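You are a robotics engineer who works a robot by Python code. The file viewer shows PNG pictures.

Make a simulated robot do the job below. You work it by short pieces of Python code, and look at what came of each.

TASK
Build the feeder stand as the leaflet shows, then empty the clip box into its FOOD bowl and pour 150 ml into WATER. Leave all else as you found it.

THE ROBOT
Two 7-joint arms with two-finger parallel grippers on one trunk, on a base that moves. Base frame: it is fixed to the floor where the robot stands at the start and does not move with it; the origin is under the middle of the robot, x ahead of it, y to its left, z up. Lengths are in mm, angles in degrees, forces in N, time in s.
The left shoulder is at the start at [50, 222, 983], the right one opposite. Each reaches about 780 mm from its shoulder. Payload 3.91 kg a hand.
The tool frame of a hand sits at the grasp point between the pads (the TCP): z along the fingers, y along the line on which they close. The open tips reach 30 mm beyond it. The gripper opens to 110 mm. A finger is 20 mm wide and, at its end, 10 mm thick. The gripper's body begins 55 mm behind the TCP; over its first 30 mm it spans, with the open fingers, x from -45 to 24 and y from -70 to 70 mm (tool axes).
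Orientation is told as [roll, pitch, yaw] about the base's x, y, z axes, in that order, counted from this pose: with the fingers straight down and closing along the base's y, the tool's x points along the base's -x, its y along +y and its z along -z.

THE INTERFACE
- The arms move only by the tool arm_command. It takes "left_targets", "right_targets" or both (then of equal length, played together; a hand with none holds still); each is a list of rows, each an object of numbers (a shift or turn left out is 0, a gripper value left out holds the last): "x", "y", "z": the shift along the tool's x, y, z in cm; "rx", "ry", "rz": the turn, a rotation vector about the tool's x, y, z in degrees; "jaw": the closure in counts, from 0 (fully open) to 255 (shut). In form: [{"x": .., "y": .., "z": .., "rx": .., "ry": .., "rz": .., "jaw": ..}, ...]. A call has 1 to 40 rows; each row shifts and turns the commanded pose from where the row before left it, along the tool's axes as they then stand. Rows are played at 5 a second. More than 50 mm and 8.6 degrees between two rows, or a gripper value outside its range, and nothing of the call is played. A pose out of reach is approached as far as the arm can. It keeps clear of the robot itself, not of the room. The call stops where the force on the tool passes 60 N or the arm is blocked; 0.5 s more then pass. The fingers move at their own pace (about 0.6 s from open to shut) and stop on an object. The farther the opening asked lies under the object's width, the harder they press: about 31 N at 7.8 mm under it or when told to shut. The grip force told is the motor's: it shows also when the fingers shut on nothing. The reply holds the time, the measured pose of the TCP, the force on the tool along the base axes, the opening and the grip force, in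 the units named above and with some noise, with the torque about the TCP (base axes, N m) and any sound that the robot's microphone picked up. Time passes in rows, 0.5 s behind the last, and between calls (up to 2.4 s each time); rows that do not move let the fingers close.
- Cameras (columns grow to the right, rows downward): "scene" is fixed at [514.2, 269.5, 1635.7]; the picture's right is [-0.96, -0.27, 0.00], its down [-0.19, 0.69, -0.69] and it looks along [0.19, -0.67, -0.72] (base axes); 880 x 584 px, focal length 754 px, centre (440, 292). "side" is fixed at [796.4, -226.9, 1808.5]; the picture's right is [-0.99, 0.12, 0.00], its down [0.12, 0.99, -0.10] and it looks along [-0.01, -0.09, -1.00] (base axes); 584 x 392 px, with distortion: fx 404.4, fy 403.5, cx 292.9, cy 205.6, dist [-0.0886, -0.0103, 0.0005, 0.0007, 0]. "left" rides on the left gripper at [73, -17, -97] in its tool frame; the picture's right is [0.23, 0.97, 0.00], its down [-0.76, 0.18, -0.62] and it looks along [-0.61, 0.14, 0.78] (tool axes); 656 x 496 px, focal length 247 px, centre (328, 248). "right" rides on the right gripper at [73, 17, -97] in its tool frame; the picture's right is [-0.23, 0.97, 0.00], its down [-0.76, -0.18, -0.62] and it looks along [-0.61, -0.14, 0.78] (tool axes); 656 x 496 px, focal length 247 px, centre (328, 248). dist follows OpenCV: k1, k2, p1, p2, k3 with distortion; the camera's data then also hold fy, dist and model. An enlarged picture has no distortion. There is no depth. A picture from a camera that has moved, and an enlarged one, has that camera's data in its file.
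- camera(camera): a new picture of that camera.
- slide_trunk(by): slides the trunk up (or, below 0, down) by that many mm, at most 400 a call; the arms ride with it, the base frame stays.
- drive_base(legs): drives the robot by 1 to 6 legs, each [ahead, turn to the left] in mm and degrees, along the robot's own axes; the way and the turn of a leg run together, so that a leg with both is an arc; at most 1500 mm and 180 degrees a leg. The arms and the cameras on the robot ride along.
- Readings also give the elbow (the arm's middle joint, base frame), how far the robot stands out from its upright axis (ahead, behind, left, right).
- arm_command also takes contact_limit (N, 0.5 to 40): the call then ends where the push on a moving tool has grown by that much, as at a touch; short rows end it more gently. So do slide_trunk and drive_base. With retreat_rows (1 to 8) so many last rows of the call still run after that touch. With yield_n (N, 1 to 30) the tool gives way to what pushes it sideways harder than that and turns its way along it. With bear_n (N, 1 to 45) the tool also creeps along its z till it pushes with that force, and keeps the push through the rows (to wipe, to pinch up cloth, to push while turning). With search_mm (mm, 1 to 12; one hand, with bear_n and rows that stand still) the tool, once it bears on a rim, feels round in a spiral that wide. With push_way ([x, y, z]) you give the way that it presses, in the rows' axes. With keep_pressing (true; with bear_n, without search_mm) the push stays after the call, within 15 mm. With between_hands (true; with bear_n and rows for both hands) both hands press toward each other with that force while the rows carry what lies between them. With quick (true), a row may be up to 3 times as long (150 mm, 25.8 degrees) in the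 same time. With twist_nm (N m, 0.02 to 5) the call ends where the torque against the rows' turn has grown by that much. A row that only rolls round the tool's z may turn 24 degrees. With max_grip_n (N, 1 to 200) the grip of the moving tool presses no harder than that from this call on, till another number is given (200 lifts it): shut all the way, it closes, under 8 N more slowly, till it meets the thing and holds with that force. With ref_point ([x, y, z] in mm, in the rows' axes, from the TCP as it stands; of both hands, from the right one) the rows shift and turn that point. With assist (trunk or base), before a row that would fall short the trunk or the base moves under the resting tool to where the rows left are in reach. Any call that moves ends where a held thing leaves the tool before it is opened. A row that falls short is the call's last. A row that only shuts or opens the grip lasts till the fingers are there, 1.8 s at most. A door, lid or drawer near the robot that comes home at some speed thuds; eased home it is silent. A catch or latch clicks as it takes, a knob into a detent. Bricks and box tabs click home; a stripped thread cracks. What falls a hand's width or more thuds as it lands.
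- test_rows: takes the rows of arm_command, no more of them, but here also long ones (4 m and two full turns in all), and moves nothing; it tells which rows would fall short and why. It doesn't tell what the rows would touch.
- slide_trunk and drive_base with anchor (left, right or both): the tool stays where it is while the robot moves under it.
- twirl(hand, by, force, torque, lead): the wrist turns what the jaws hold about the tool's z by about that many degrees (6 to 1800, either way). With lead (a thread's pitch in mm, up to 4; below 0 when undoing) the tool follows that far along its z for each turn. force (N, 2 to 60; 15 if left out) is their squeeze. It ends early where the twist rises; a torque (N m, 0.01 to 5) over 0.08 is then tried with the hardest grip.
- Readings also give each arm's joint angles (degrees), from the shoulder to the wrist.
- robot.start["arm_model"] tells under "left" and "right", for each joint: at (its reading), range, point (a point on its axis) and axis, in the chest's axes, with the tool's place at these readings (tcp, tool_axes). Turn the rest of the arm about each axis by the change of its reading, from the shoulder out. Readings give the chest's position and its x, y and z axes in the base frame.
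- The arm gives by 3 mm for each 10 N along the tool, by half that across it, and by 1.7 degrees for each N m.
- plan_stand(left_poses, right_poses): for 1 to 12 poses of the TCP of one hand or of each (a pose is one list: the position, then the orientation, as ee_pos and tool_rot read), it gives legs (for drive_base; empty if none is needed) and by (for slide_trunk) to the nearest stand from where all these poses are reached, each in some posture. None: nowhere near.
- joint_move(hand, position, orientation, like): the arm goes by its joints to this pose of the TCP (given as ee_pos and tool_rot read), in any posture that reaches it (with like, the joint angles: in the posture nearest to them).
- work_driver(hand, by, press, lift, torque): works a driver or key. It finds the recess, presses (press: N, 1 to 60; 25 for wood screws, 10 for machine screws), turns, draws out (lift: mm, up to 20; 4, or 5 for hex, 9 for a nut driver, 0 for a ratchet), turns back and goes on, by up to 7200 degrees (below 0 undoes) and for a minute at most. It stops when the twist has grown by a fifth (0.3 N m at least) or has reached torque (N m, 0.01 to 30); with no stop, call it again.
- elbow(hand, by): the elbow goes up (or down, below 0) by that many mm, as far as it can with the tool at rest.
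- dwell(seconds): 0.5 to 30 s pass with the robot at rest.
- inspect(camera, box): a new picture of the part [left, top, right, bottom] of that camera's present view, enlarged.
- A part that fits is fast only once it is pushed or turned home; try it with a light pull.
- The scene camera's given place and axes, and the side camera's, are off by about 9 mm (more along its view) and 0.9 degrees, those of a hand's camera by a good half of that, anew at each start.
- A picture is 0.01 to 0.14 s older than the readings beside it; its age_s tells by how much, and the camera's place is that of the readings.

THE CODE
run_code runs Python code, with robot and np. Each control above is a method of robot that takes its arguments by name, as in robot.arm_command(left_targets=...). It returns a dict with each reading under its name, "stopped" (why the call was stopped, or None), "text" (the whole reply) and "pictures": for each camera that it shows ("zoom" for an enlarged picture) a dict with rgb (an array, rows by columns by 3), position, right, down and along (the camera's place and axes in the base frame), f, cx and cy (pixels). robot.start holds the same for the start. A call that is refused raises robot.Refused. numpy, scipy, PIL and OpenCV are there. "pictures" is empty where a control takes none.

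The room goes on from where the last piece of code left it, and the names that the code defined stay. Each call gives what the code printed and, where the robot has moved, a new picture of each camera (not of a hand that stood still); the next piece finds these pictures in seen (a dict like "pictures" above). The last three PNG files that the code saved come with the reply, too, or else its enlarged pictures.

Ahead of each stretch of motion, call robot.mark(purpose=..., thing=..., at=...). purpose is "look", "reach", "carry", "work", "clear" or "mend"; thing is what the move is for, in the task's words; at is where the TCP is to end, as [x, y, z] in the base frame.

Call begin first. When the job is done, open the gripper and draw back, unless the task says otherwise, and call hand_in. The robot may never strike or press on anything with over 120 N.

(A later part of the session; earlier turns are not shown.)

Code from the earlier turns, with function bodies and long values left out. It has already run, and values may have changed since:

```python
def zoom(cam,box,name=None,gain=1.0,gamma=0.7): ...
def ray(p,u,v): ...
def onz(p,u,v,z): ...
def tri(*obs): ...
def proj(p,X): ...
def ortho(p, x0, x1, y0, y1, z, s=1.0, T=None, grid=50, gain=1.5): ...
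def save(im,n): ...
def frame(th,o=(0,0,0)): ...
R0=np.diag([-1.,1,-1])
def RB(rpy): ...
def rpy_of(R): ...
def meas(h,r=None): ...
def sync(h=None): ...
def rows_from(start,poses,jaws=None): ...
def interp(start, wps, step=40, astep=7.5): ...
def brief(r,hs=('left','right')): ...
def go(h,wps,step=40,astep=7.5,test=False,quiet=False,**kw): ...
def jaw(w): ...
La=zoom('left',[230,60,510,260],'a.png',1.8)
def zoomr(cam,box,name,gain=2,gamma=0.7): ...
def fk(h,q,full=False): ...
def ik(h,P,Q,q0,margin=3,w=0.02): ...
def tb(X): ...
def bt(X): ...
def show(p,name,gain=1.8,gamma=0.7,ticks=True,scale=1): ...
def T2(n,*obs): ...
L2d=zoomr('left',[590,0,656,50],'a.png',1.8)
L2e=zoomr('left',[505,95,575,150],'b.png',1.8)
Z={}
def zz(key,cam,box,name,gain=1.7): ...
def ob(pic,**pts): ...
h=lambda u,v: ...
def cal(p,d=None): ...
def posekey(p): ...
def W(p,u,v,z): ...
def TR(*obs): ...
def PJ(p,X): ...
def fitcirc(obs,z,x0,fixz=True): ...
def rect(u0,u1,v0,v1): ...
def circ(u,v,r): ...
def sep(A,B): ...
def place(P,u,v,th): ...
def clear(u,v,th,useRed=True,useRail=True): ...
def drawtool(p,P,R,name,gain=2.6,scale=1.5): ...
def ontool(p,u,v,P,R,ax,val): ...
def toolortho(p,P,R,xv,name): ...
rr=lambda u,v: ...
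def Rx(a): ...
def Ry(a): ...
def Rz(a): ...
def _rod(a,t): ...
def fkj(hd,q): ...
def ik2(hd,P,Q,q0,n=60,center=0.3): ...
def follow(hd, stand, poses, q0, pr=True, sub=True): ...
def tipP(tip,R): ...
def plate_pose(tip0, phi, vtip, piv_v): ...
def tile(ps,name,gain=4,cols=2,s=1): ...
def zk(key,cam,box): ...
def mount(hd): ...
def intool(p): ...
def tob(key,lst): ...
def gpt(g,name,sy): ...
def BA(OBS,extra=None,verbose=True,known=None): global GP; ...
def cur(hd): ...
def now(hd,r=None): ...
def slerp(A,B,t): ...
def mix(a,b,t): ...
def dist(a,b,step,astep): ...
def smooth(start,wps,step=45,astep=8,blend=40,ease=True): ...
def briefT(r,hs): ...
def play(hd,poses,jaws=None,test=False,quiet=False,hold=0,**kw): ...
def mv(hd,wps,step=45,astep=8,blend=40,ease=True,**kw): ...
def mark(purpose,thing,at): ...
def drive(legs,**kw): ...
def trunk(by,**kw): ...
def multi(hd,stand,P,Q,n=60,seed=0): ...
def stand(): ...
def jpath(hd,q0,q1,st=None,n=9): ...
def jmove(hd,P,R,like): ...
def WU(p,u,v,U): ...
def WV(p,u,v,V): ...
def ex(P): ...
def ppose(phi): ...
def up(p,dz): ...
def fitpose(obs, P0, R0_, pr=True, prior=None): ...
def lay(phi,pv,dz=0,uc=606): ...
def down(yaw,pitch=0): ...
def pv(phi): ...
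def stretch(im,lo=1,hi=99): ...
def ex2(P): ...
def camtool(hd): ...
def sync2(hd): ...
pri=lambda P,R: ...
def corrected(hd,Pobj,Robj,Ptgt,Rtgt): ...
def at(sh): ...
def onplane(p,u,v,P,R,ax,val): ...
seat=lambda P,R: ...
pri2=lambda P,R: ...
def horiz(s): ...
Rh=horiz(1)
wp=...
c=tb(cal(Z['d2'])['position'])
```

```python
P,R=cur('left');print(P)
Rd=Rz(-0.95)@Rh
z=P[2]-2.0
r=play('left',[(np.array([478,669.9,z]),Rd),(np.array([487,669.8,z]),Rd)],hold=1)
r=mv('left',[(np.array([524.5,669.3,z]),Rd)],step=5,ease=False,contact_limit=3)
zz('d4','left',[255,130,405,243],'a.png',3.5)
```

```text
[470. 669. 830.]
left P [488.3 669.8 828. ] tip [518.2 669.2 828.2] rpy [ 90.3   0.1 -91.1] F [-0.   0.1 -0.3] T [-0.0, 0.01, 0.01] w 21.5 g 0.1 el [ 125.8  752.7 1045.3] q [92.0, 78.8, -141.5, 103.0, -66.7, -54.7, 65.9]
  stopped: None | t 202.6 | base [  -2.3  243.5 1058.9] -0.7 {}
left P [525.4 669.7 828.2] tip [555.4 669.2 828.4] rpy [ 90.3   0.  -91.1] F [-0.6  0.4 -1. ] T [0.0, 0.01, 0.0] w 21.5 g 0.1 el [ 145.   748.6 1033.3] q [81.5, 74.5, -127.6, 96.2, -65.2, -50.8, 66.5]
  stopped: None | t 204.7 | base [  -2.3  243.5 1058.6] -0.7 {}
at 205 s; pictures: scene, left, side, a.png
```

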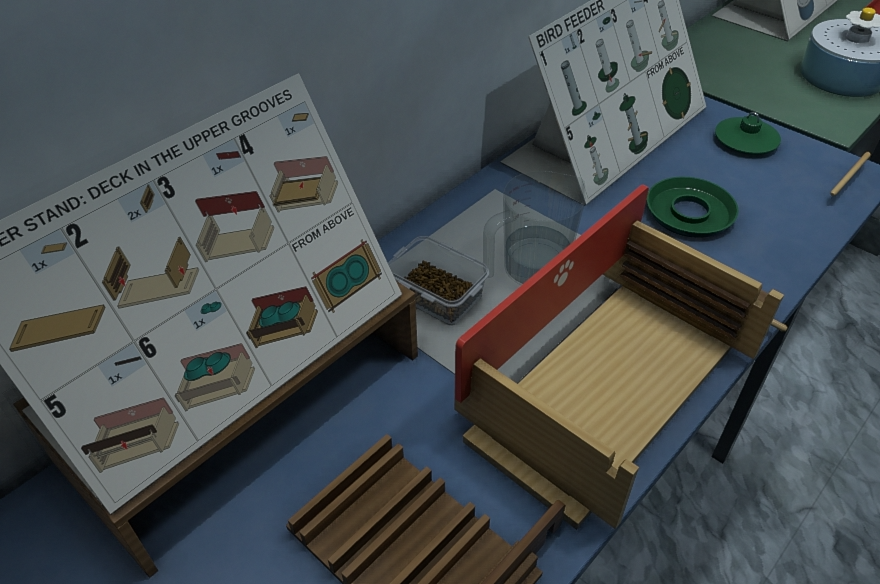

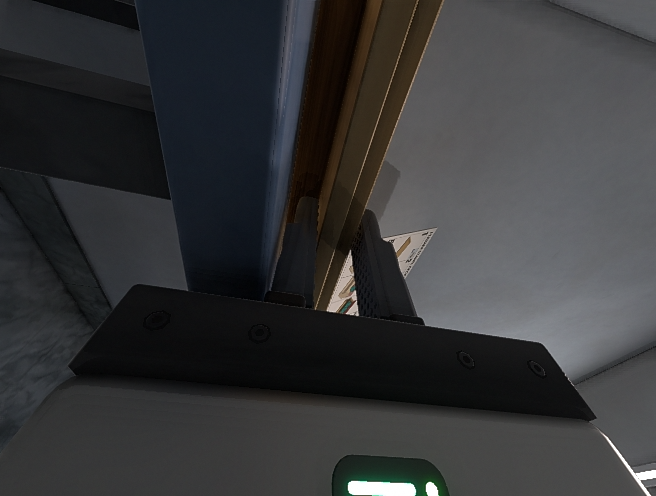

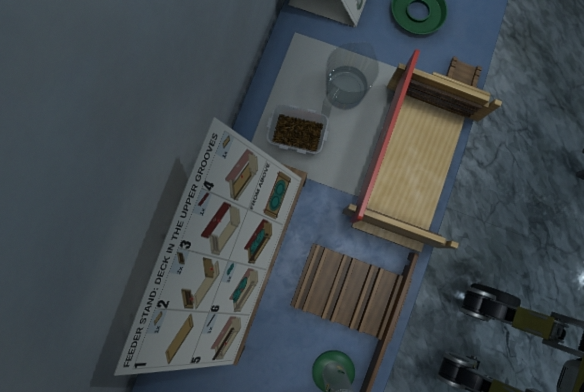

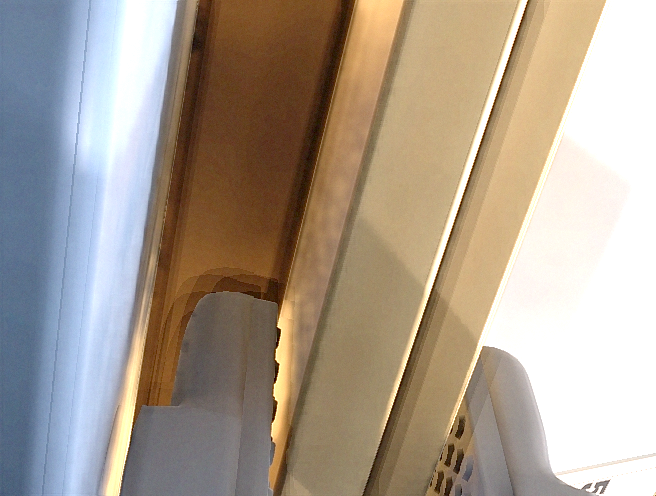

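```python
P,R=cur('left')
r=play('left',[(P,R)],[255],hold=1)
mark('carry','deck',[510,-136,899])
r=play('left',[(P+[0,0,d],R) for d in (2,6,14,26,36,40)],hold=3);print(r.get('left_mean force'))
qL=r['left_joint angles']
for st_ in [(-100,-130),(-160,-130),(-160,-220),(-200,-200)]:
    print(st_);o=np.array([st_[0],st_[1],0])-np.array([-2,243,0])
    follow('left',(st_[0],st_[1],0,1059),[(P+o+[0,0,40],Rh),(P+o+[-20,-30,70],Rh),(np.array([280,-136,899.]),Rh),(np.array([400,-136,899.]),Rh),(np.array([512,-136,899.]),Rh)],qL)
```

```text
left P [525.6 670.3 827. ] tip [555.6 669.6 827.1] rpy [ 90.1  -0.1 -91.2] F [-0.2 -0.   0.1] T [-0.01, 0.08, -0.01] w 17.9 g 30.8 el [ 145.   748.6 1033.3] q [81.5, 74.5, -127.6, 96.2, -65.1, -50.6, 66.5]
  stopped: None | t 205.4 | base [  -2.3  243.5 1058.6] -0.7 {}
left P [526.7 670.6 867.3] tip [556.7 670.  867.2] rpy [ 89.8  -0.1 -91.1] F [ 0.1  0.3 -4.8] T [0.02, 0.46, -0.01] w 18.0 g 31.0 el [ 121.2  754.8 1044.8] q [86.3, 80.4, -124.2, 102.0, -62.4, -43.1, 60.8]
  stopped: None | t 207.9 | base [  -2.3  243.5 1058.6] -0.7 {}
[0.16, -0.11, -4.49]
(-100, -130)
0 P [426.5 296.3 868. ] e 0.0 m 28 q [  82   79 -119  102  -60  -43   58] el [  20.  381. 1039.]
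1 P [406.5 266.3 898. ] e 0.0 m 31 q [  83   84 -116  113  -52  -43   46] el [  -2.  386. 1044.]
2 P [ 280. -136.  899.] e 0.0 m 9 q [  44   13  -92  124  -49 -106  -14] el [155. 140. 848.]
3 P [ 400. -136.  899.] e 0.0 m 29 q [ 50  15 -81 107 -38 -86  -8] el [175. 149. 871.]
4 P [ 512. -136.  899.] e 0.0 m 33 q [ 57  10 -77  83 -32 -68  -2] el [201. 126. 901.]
(-160, -130)
0 P [366.5 296.3 868. ] e 0.0 m 28 q [  82   79 -119  102  -60  -43   58] el [ -40.  381. 1039.]
1 P [346.5 266.3 898. ] e 0.0 m 31 q [  83   84 -116  113  -52  -43   46] el [ -62.  386. 1044.]
2 P [ 280. -136.  899.] e 0.0 m 11 q [  61   14  -98  116  -32 -104    1] el [145. 147. 914.]
3 P [ 400. -136.  899.] e 0.0 m 32 q [ 65  14 -92  95 -26 -83   5] el [156. 145. 935.]
4 P [ 512. -136.  899.] e 0.0 m 29 q [ 69   6 -90  65 -24 -62  11] el [169. 102. 954.]
(-160, -220)
0 P [366.5 206.3 868. ] e 0.0 m 28 q [  82   79 -119  102  -60  -43   58] el [ -40.  291. 1039.]
1 P [346.5 176.3 898. ] e 0.0 m 31 q [  83   84 -116  113  -52  -43   46] el [ -62.  296. 1044.]
2 P [ 280. -136.  899.] e 0.0 m 14 q [  66   33 -104  128  -32 -101    8] el [126. 146. 947.]
3 P [ 400. -136.  899.] e 0.0 m 35 q [ 70  30 -98 106 -24 -80  12] el [140. 136. 966.]
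4 P [ 512. -136.  899.] e 0.0 m 44 q [ 73  21 -96  78 -22 -60  17] el [162.  92. 976.]
(-200, -200)
0 P [326.5 226.3 868. ] e 0.0 m 28 q [  82   79 -119  102  -60  -43   58] el [ -80.  311. 1039.]
1 P [306.5 196.3 898. ] e 0.0 m 31 q [  83   84 -116  113  -52  -43   46] el [-102.  316. 1044.]
2 P [ 280. -136.  899.] e 0.0 m 19 q [  70   28 -104  120  -26  -96   11] el [103. 146. 961.]
3 P [ 400. -136.  899.] e 0.0 m 40 q [  74   24 -100   95  -21  -75   15] el [117. 126. 977.]
4 P [ 512. -136.  899.] e 0.0 m 35 q [ 75  12 -98  62 -20 -53  21] el [135.  67. 983.]
at 208 s; pictures: scene, left, side
```

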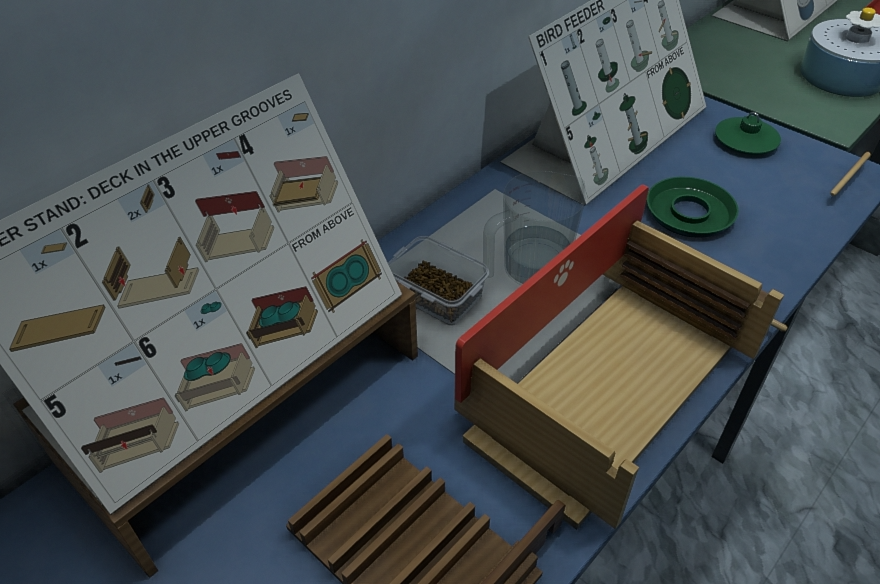

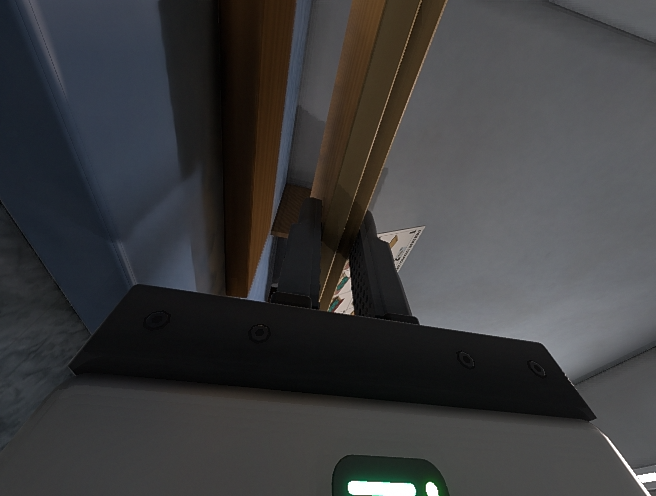

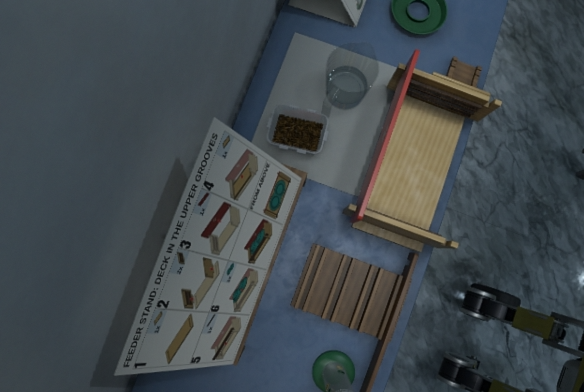

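```python
P,R=cur('left');st=stand();Rs=Rz(st[2])
tg=np.array([st[0],st[1],0])+Rs@np.array([425,44,0])+[0,0,1065]
wp=[(np.array([510,660,1000.]),R,None,50),(np.array([470,590,1065.]),R,None,50),(tg,Rs@Rh)]
if mv('left',wp,test=True):
    r=mv('left',wp,step=38)
    r=drive([[-124,90.7],[-265,0],[-124,-90]])
```

```text
test 13 left hand would fall short: row 8, 9, 10, 11, 12, 13 (row 8: joint 4 at its end (1 is at the shoulder); short by 29.0 mm and 0.0 degrees; another posture of the arm reaches the last pose; with assist the robot looks for a place from which the rows are in reach)
at 208 s; pictures: scene, side
```

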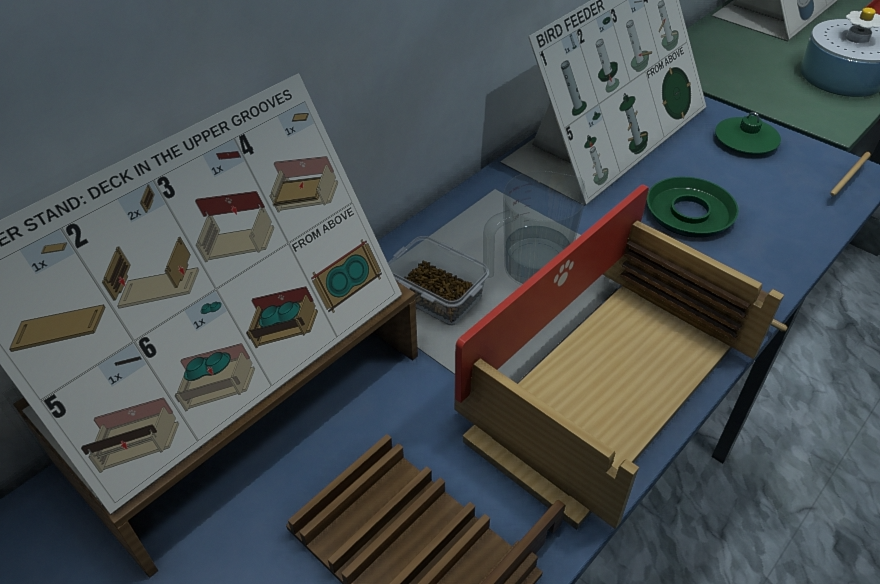

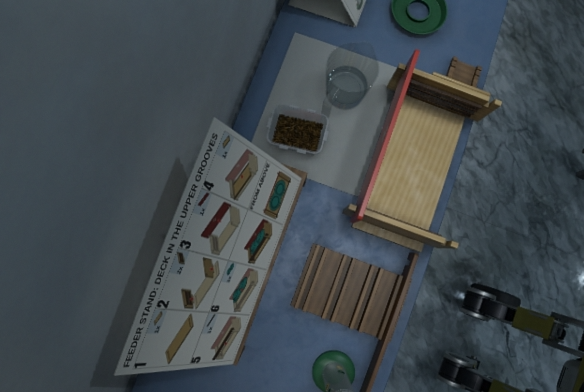

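```python
tg=np.array([st[0],st[1],0])+Rs@np.array([495,44,0])+[0,0,1060]
wp=[(np.array([525,660,1010.]),R,None,40),(np.array([520,600,1060.]),R,None,30),(tg,Rs@Rh)]
if mv('left',wp,test=True):
    r=mv('left',wp,step=38)
    r=drive([[0,-111],[455,0],[0,111.7]])
```

```text
test 13 every row is in reach
left P [ 495.2  280.1 1058.8] tip [ 525.2  279.6 1058.8] rpy [ 90.    0.  -91.1] F [ 0.3 -0.4 -5. ] T [0.01, 0.5, 0.05] w 18.0 g 30.8 el [ 330.4  570.5 1101.2] q [98.4, 24.7, -98.5, 124.2, 4.6, -98.1, 8.6]
  stopped: None | t 211.6 | base [  -2.3  243.5 1061.6] -0.7 {}
left P [ 327.8 -129.2 1059.7] tip [ 357.8 -128.3 1059.7] rpy [ 90.    0.  -88.4] F [ 0.5 -0.1 -4.4] T [-0.01, 0.47, 0.04] w 18.0 g 31.0 el [ 153.8  148.3 1103.5] q [99.6, 24.2, -99.0, 124.0, 5.8, -98.7, 9.1]
right P [ 179.3 -610.8 1079.3] tip [ 179.3 -610.7 1049.3] rpy [0.1 0.  0. ] F [ 0.5 -1.3 -0.2] T [-0.01, -0.02, -0.02] w 40.8 g 30.5 el [ -66.1 -690.8 1141. ] q [167.5, 75.8, -138.0, 99.2, 110.4, -115.4, 22.3]
  stopped: None | t 223.7 | base [-164.2 -186.7 1058.2] 1.6 {}
at 224 s; pictures: scene, right, left, side
```

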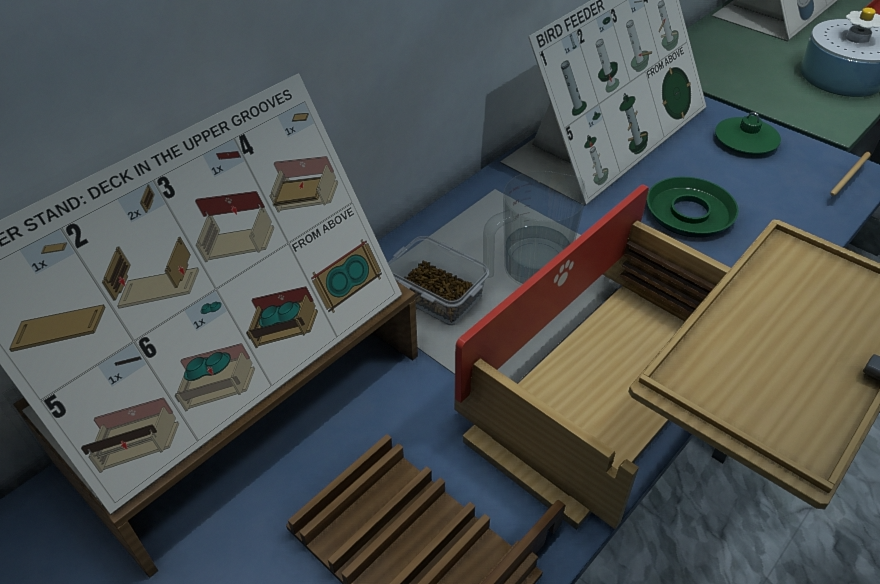

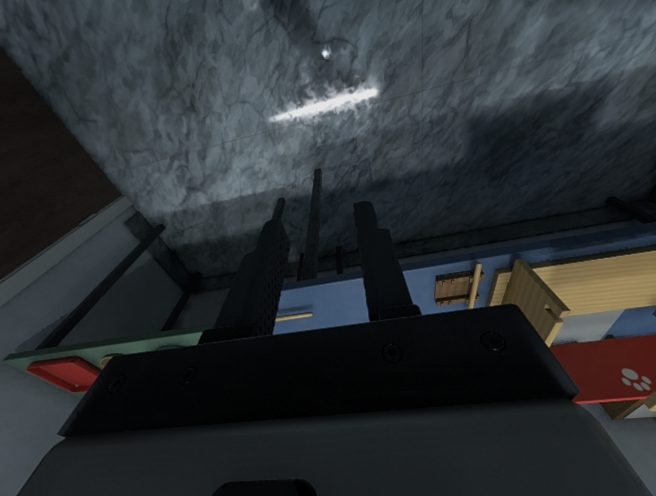

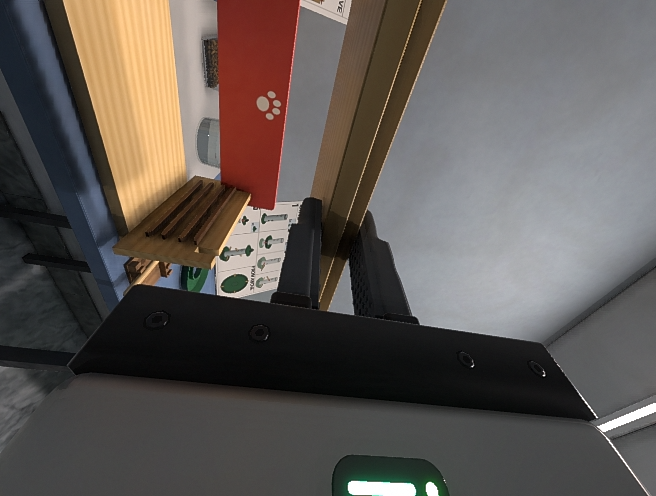

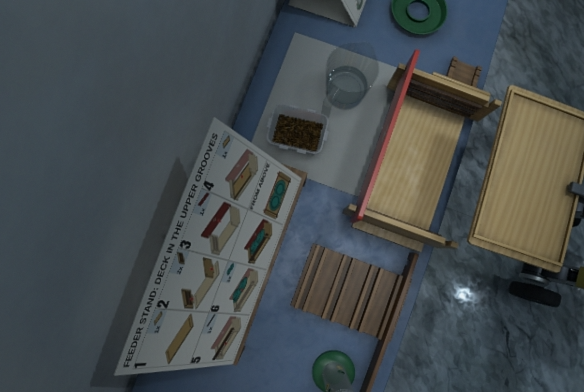

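```python
wp=[(np.array([280,-136.3,975.]),Rh,None,30),(np.array([280,-136.3,900.]),Rh)]
if mv('left',wp+[(np.array([512,-136.3,900.]),Rh)],test=True):
    r=mv('left',wp,step=35,hold=3)
```

```text
test 10 every row is in reach
left P [ 280.1 -137.3  899.6] tip [ 310.1 -137.3  899.7] rpy [ 90.1   0.3 -89.9] F [-0.2 -1.  -4.6] T [-0.0, 0.49, 0.02] w 18.0 g 31.0 el [ 162.4  117.4 1008.5] q [82.0, 17.6, -118.8, 122.2, -17.2, -108.2, 22.3]
  stopped: None | t 225.6 | base [-164.2 -186.7 1061.5] 1.6 {}
at 226 s; pictures: scene, left, side
```

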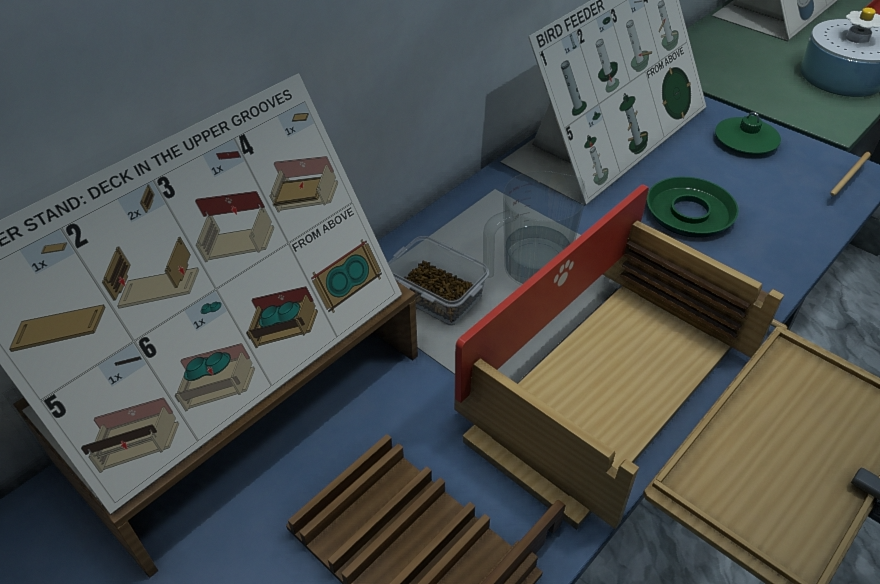

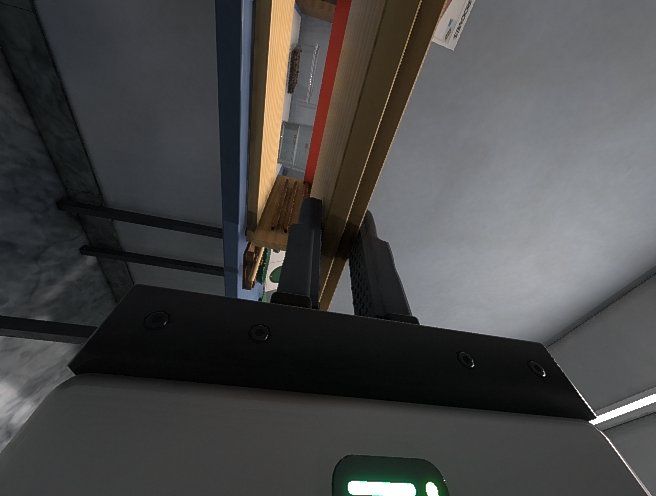

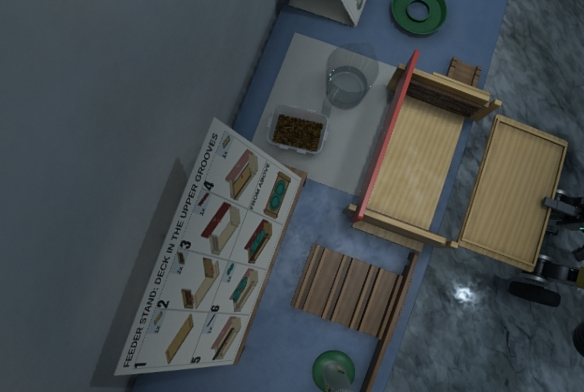

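```python
zz('e1','scene',[715,275,835,355],'a.png',2)
zz('e2','scene',[590,440,720,526],'b.png',2)
zk('e3','side',[455,85,525,132]);zk('e4','side',[420,215,490,262]);zk('e5','side',[505,235,575,282]);zk('e6','side',[514,115,584,162])
tile([Z['e3'],Z['e4'],Z['e5'],Z['e6']],'c.png',2.2)
```

```text
at 226 s; pictures: a.png, b.png, c.png
```

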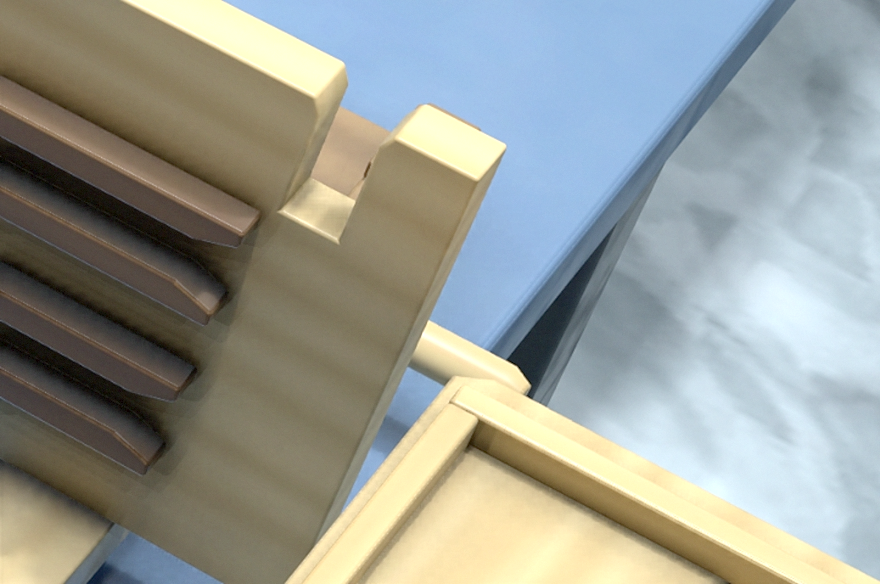

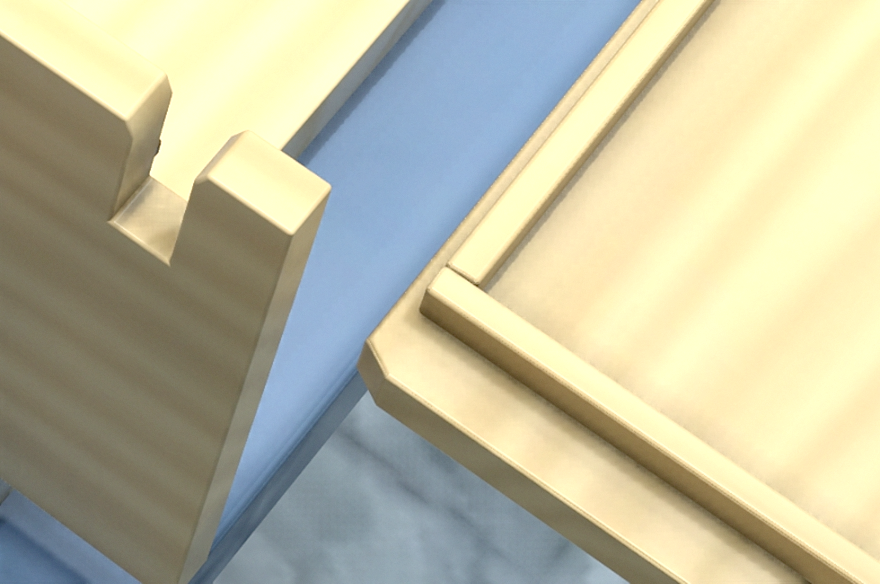

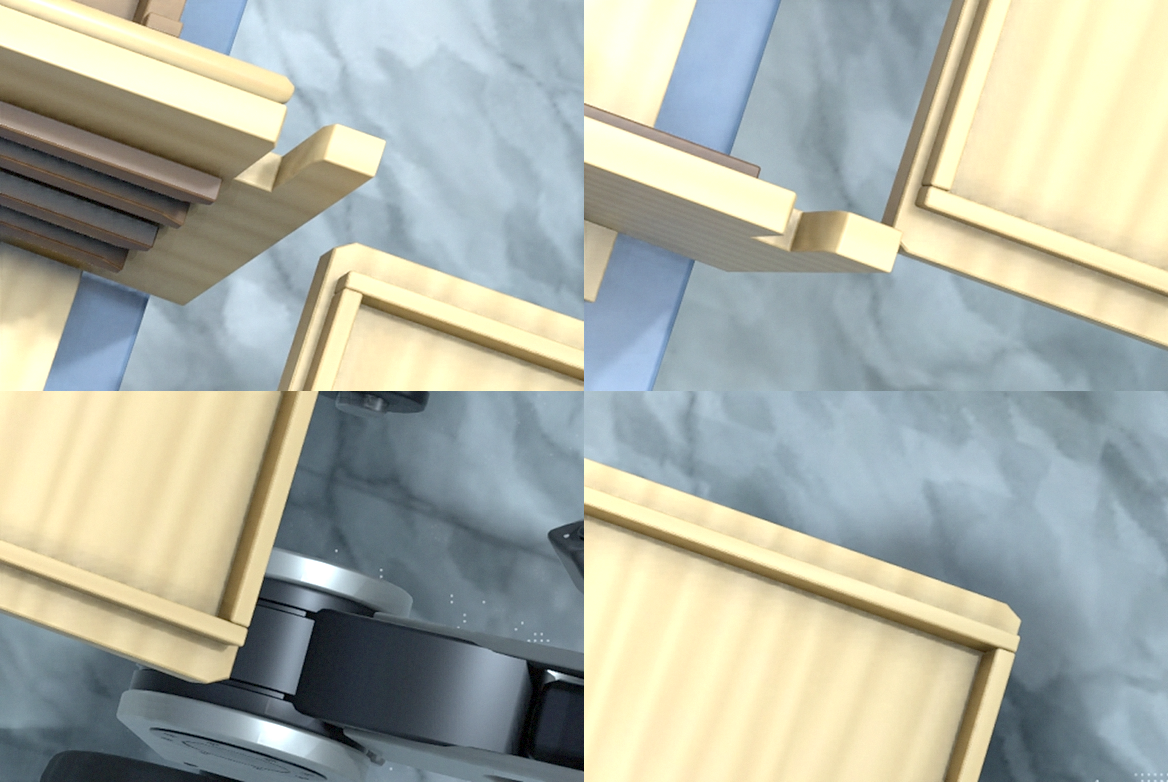

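```python
e=Z
for n,o in dict(dBLs=((e['e2'],387,376),(e['e4'],323,250)),dBRb=((e['e1'],455,377),(e['e3'],331,250)),dBRs=((e['e1'],493,379),(e['e3'],358,242)),rimBL=((e['e2'],427,290),(e['e4'],333,203)),rimBRin=((e['e1'],478,420),(e['e3'],361,294)),rimBLin=((e['e2'],477,286),(e['e4'],363,191)),
 hLi=((e['e2'],331,186),(e['e4'],316,232)),hLo=((e['e2'],291,236),(e['e4'],307,272)),hRi=((e['e1'],477,182),(e['e3'],376,177)),hRo=((e['e1'],507,145),(e['e3'],386,142)),rib1bot=((e['e1'],238,247),(e['e3'],213,204)),rib2bot=((e['e1'],206,325),(e['e3'],180,227))).items(): print(n,*TR(*o))
for z in (898,900):
    print(z,W(e['e5'],204,292,z),W(e['e5'],230,288,z),W(e['e6'],423,212,z),W(e['e6'],436,225,z))
print('left edge top (scene)',[WV(e['e2'],*uv,28) for uv in [(387,376),(690,584)]],'bottom',[WV(e['e2'],*uv,28) for uv in [(378,406),(634,584)]])
print(now('left')[0],rpy_of(now('left')[1]@Rh.T@R0))
```

```text
dBLs [463.2  27.6 900.3] [0.1, 0.1]
dBRb [ 470.4 -296.6  898.8] [0.7, 0.7]
dBRs [ 464.6 -300.5  899.9] [0.2, 0.2]
rimBL [466.3  14.4 906.1] [0.7, 0.7]
rimBRin [ 461.3 -282.3  906.5] [0.1, 0.1]
rimBLin [460.3   8.9 907.5] [0.3, 0.3]
hLi [481.2  29.  938.6] [0.2, 0.2]
hLo [480.6  40.4 938.9] [0.3, 0.3]
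hRi [ 480.7 -300.9  939. ] [0.2, 0.2]
hRo [ 480.9 -312.1  939.4] [0.1, 0.1]
rib1bot [ 511.6 -293.3  906.2] [0.3, 0.3]
rib2bot [ 511.7 -293.6  884.9] [0.2, 0.2]
898 [284.3  27.4 898. ] [277.2  23.5 898. ] [ 285.4 -302.6  898. ] [ 280.3 -300.   898. ]
900 [285.5  27.7 900. ] [278.4  23.8 900. ] [ 286.5 -301.6  900. ] [ 281.5 -299.   900. ]
left edge top (scene) [array([463.2,  28. , 900.8]), array([409.7,  28. , 902.2])] bottom [array([462.9,  28. , 891.7]), array([417. ,  28. , 892.5])]
[ 280.1 -137.3  899.6] [ 0.3 -0.1  0.1]
at 226 s; pictures: none, as the robot has not moved
```

```python
print(cur('left')); print(now('left')); print(cur('right')); print(now('right'))
from PIL import Image
for c in ('scene','side','left'):
    r=robot.camera(camera=c); p=r['pictures'][c]; Image.fromarray(p['rgb']).save(c+'.png')
```

```text
(array([ 280. , -136.3,  900. ]), array([[-0.,  0.,  1.],
       [ 1.,  0., -0.],
       [ 0.,  1.,  0.]]))
(array([ 280.1, -137.3,  899.6]), array([[-0., -0.,  1.],
       [ 1., -0.,  0.],
       [ 0.,  1.,  0.]]))
(array([ 179.3, -610.8, 1079.3]), array([[-1., -0., -0.],
       [-0.,  1.,  0.],
       [ 0.,  0., -1.]]))
(array([ 179.4, -610.6, 1079.3]), array([[-1.,  0., -0.],
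       [-0.,  1.,  0.],
       [ 0.,  0., -1.]]))
at 226 s; pictures: scene.png, side.png, left.png
```

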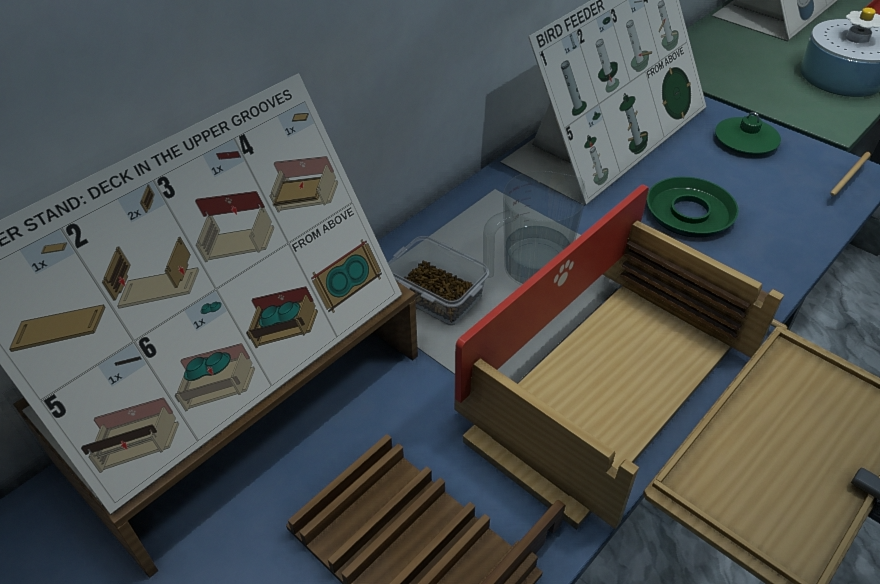

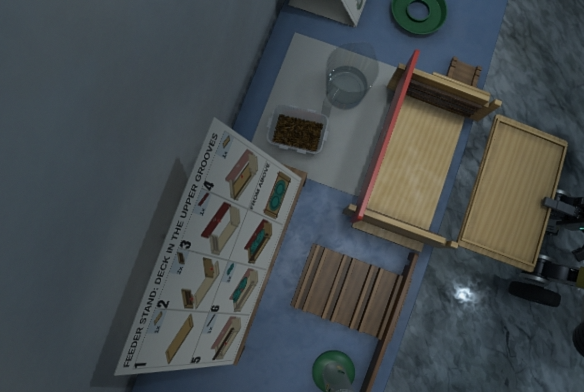

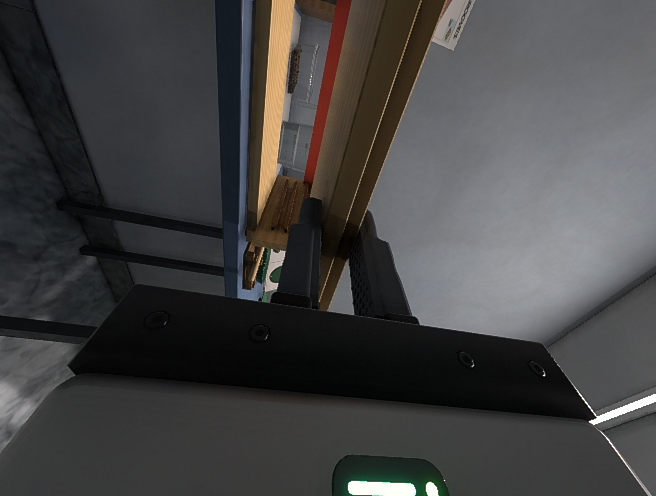

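```python
mark('work','deck',(316,-135.8,899.7))
r=mv('left',[((316,-135.8,899.7),Rh)],step=10,contact_limit=4)
print(r['stopped']); print(now('left'))
p=robot.camera(camera='scene')['pictures']['scene']
a=zz('d1','scene',[690,250,830,370],'a.png',2.2)
b=zz('d2','scene',[570,410,710,530],'b.png',2.0)
c=zz('d3','side',[420,70,530,150],'c.png',1.7)
```

```text
left P [ 315.4 -136.   897.7] tip [ 345.4 -136.   897.8] rpy [ 90.1   0.3 -89.9] F [-0.   1.1 -5.1] T [0.05, 0.42, -0.05] w 18.0 g 30.6 el [ 161.2  124.6 1015.2] q [82.7, 18.9, -117.3, 116.4, -16.3, -100.9, 23.0]
  stopped: None | t 227.5 | base [-164.2 -186.7 1061.5] 1.6 {}
None
(array([ 315.4, -136. ,  897.7]), array([[-0., -0.,  1.],
       [ 1., -0.,  0.],
       [ 0.,  1.,  0.]]))
at 227 s; pictures: scene, left, side, a.png, b.png, c.png
```

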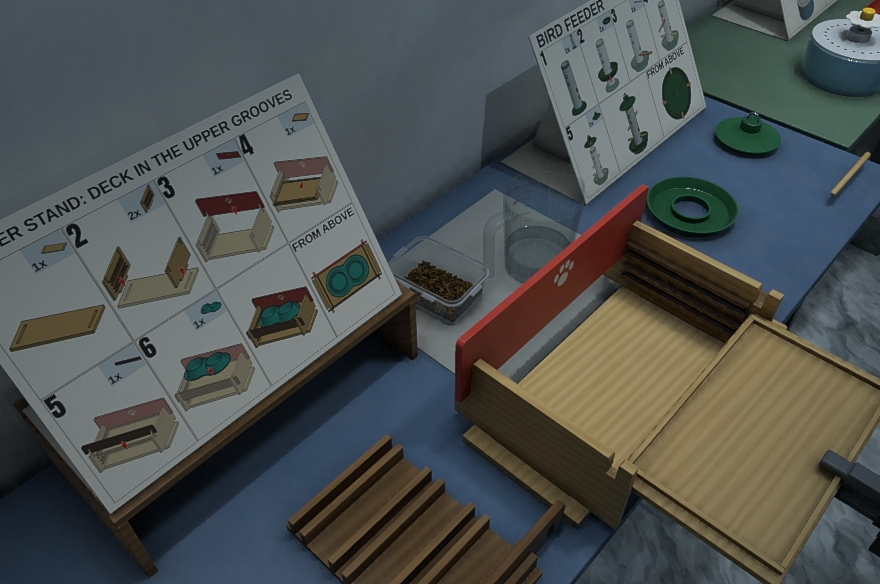

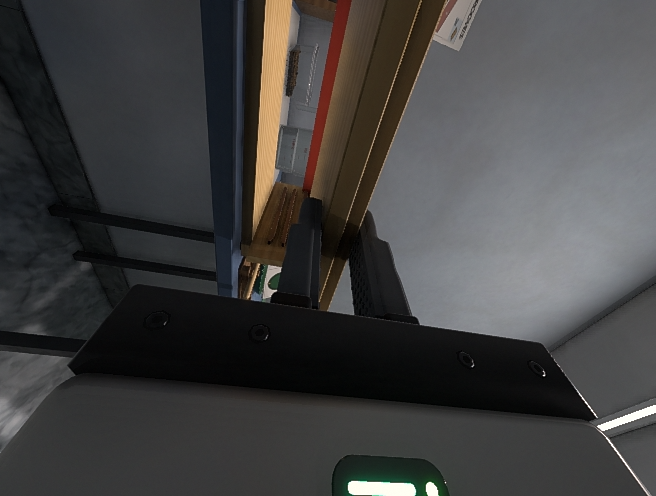

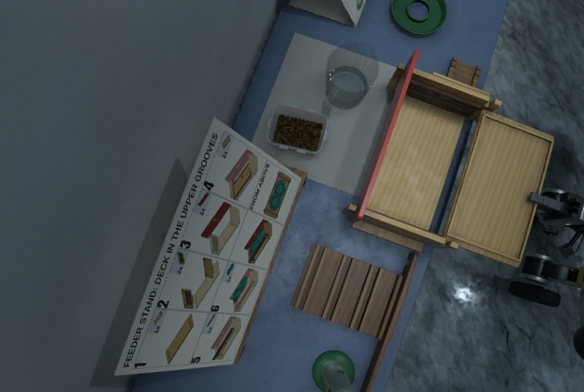

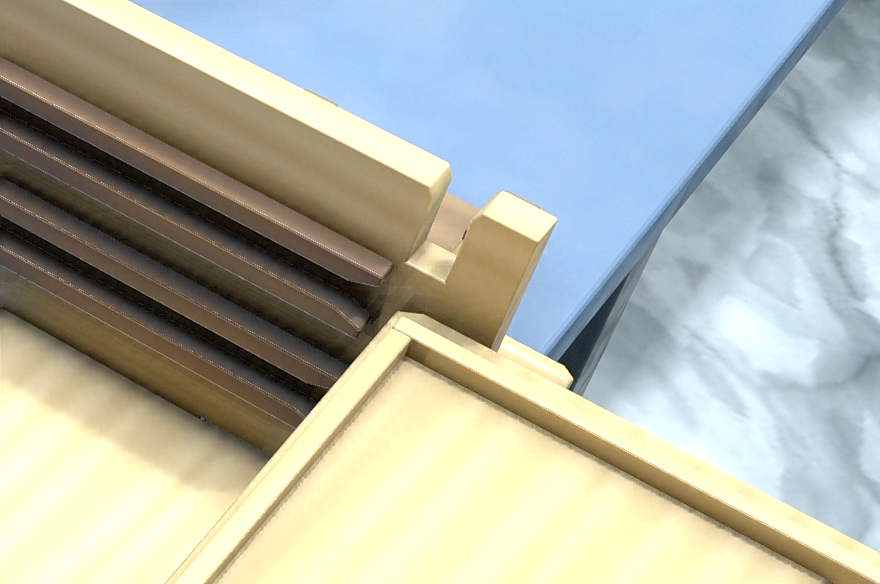

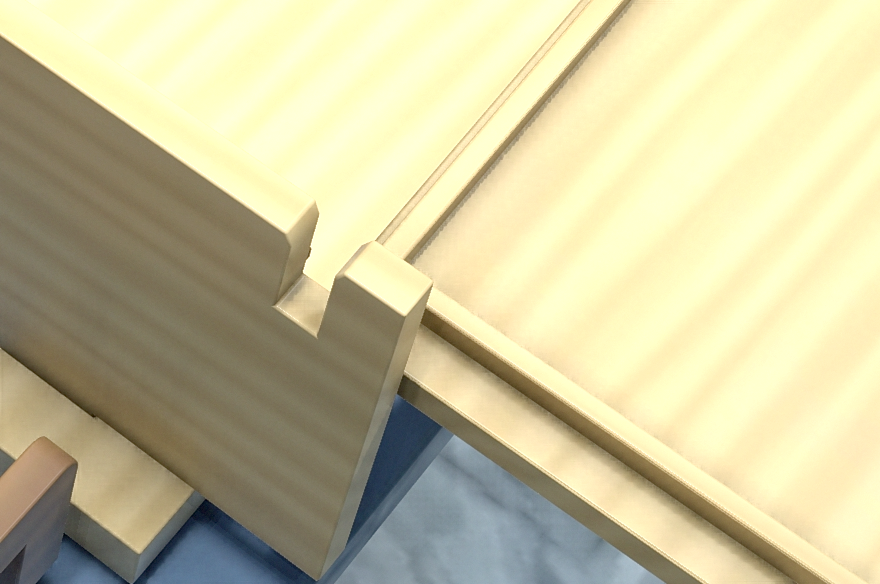

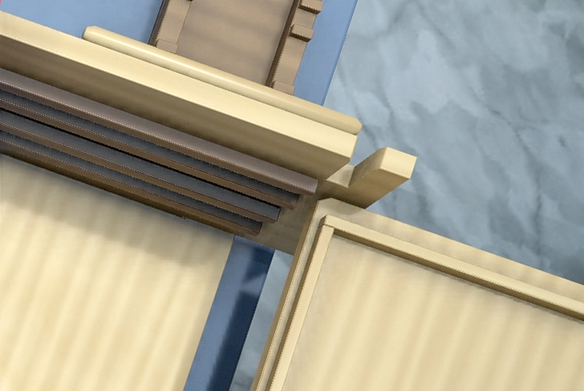

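```python
a=zz('d4','scene',[730,295,778,335],'a.png',1.7)
c=zz('d5','side',[466,96,502,120],'c.png',1.7)
print(WV(Z['d1'],428,316,-300.3), WV(Z['d1'],393,261,-293), WV(Z['d1'],362,331,-293))
print(TR((Z['d1'],428,316),(Z['d3'],361,207)))
print(TR((Z['d1'],400,311),(Z['d3'],325,198)))
```

```text
[ 498.5 -300.3  898.2] [ 510.8 -293.   916.9] [ 511.2 -293.   888.6]
(array([ 493.1, -288.3,  914.2]), [4.2, 4.2])
(array([ 504. , -296.4,  899.9]), [1.2, 1.2])
at 227 s; pictures: a.png, c.png
```

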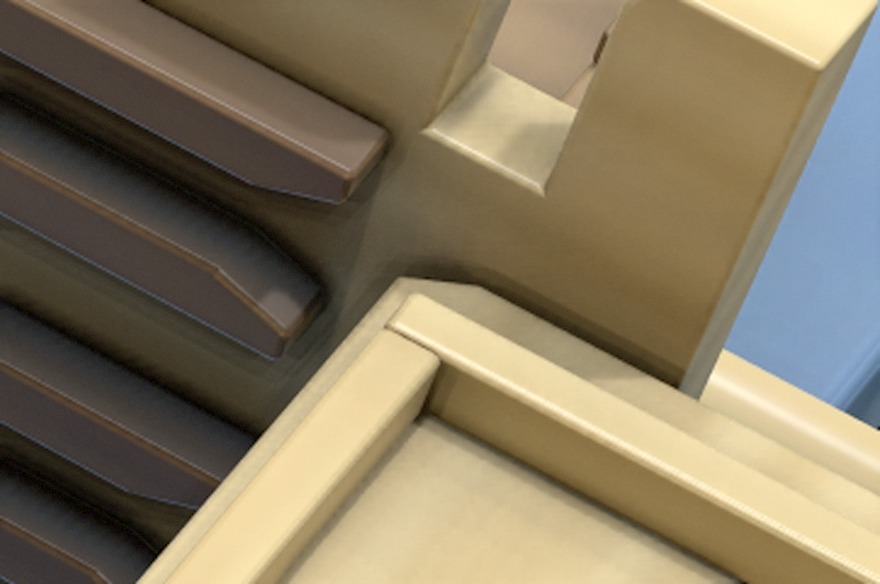

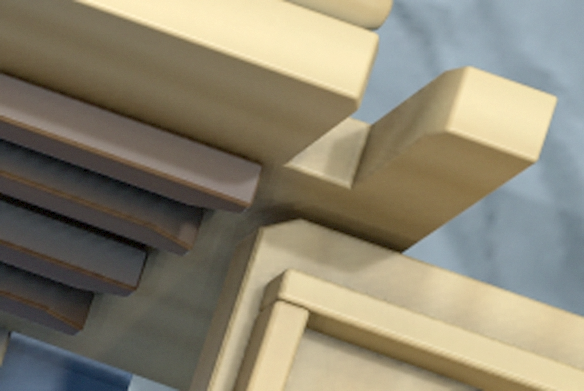

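```python
A=Z['d4'];C=Z['d5']
print('side corner',TR((A,477,285),(C,302,219)), WV(A,477,285,-300.3))
print('lead corner',TR((A,400,278),(C,260,228)))
print('rib1 top inner',TR((A,347,178),(C,250,205)), 'rib1 top outer',TR((A,388,131),(C,261,165)), WV(A,388,131,-301))
for V in (-291,-292,-293):
  print(V,[WV(A,*q,V) for q in [(347,178),(342,203),(250,185),(218,268),(282,335),(279,357)]])
```

```text
side corner (array([ 499.6, -299.1,  899.1]), [0.0, 0.0]) [ 499.8 -300.3  898. ]
lead corner (array([ 505.4, -295.7,  898.4]), [0.3, 0.3])
rib1 top inner (array([ 512.1, -293.1,  909.1]), [0.1, 0.1]) rib1 top outer (array([ 512.2, -300.6,  909.1]), [0.2, 0.2]) [ 512.2 -301.   908.9]
-291 [array([ 511.7, -291. ,  910.9]), array([ 511.3, -291. ,  907.9]), array([ 519.3, -291. ,  904.6]), array([ 519.2, -291. ,  893.6]), array([ 511.8, -291. ,  890. ]), array([ 511.3, -291. ,  887.4])]
-292 [array([ 512., -292.,  910.]), array([ 511.5, -292. ,  907. ]), array([ 519.5, -292. ,  903.6]), array([ 519.4, -292. ,  892.6]), array([ 512., -292.,  889.]), array([ 511.5, -292. ,  886.4])]
-293 [array([ 512.2, -293. ,  909. ]), array([ 511.8, -293. ,  906. ]), array([ 519.7, -293. ,  902.7]), array([ 519.6, -293. ,  891.7]), array([ 512.2, -293. ,  888. ]), array([ 511.7, -293. ,  885.4])]
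at 227 s; pictures: none, as the robot has not moved
```

```python
mark('work','deck',(512,-135.9,901.5))
r=mv('left',[((322,-135.8,902.0),Rh,None,3),((345,-135.8,902.0),Rh)],step=6,contact_limit=4)
print(r['stopped']); print(now('left'))
a=zz('d4','scene',[700,275,790,350],'a.png',1.7)
c=zz('d5','side',[436,190,490,260],'c.png',1.7)
```

```text
left P [ 344.2 -137.5  901.2] tip [ 374.2 -137.5  901.3] rpy [ 90.1   0.3 -89.9] F [ 0.  -1.1 -4.4] T [0.02, 0.46, 0.03] w 18.0 g 30.9 el [ 161.4  123.9 1024.7] q [85.0, 18.7, -116.7, 111.8, -13.7, -95.6, 24.0]
  stopped: None | t 229.3 | base [-164.2 -186.7 1058.2] 1.6 {}
None
(array([ 344.2, -137.5,  901.2]), array([[-0., -0.,  1.],
       [ 1., -0.,  0.],
       [ 0.,  1.,  0.]]))
at 229 s; pictures: scene, left, side, a.png, c.png
```

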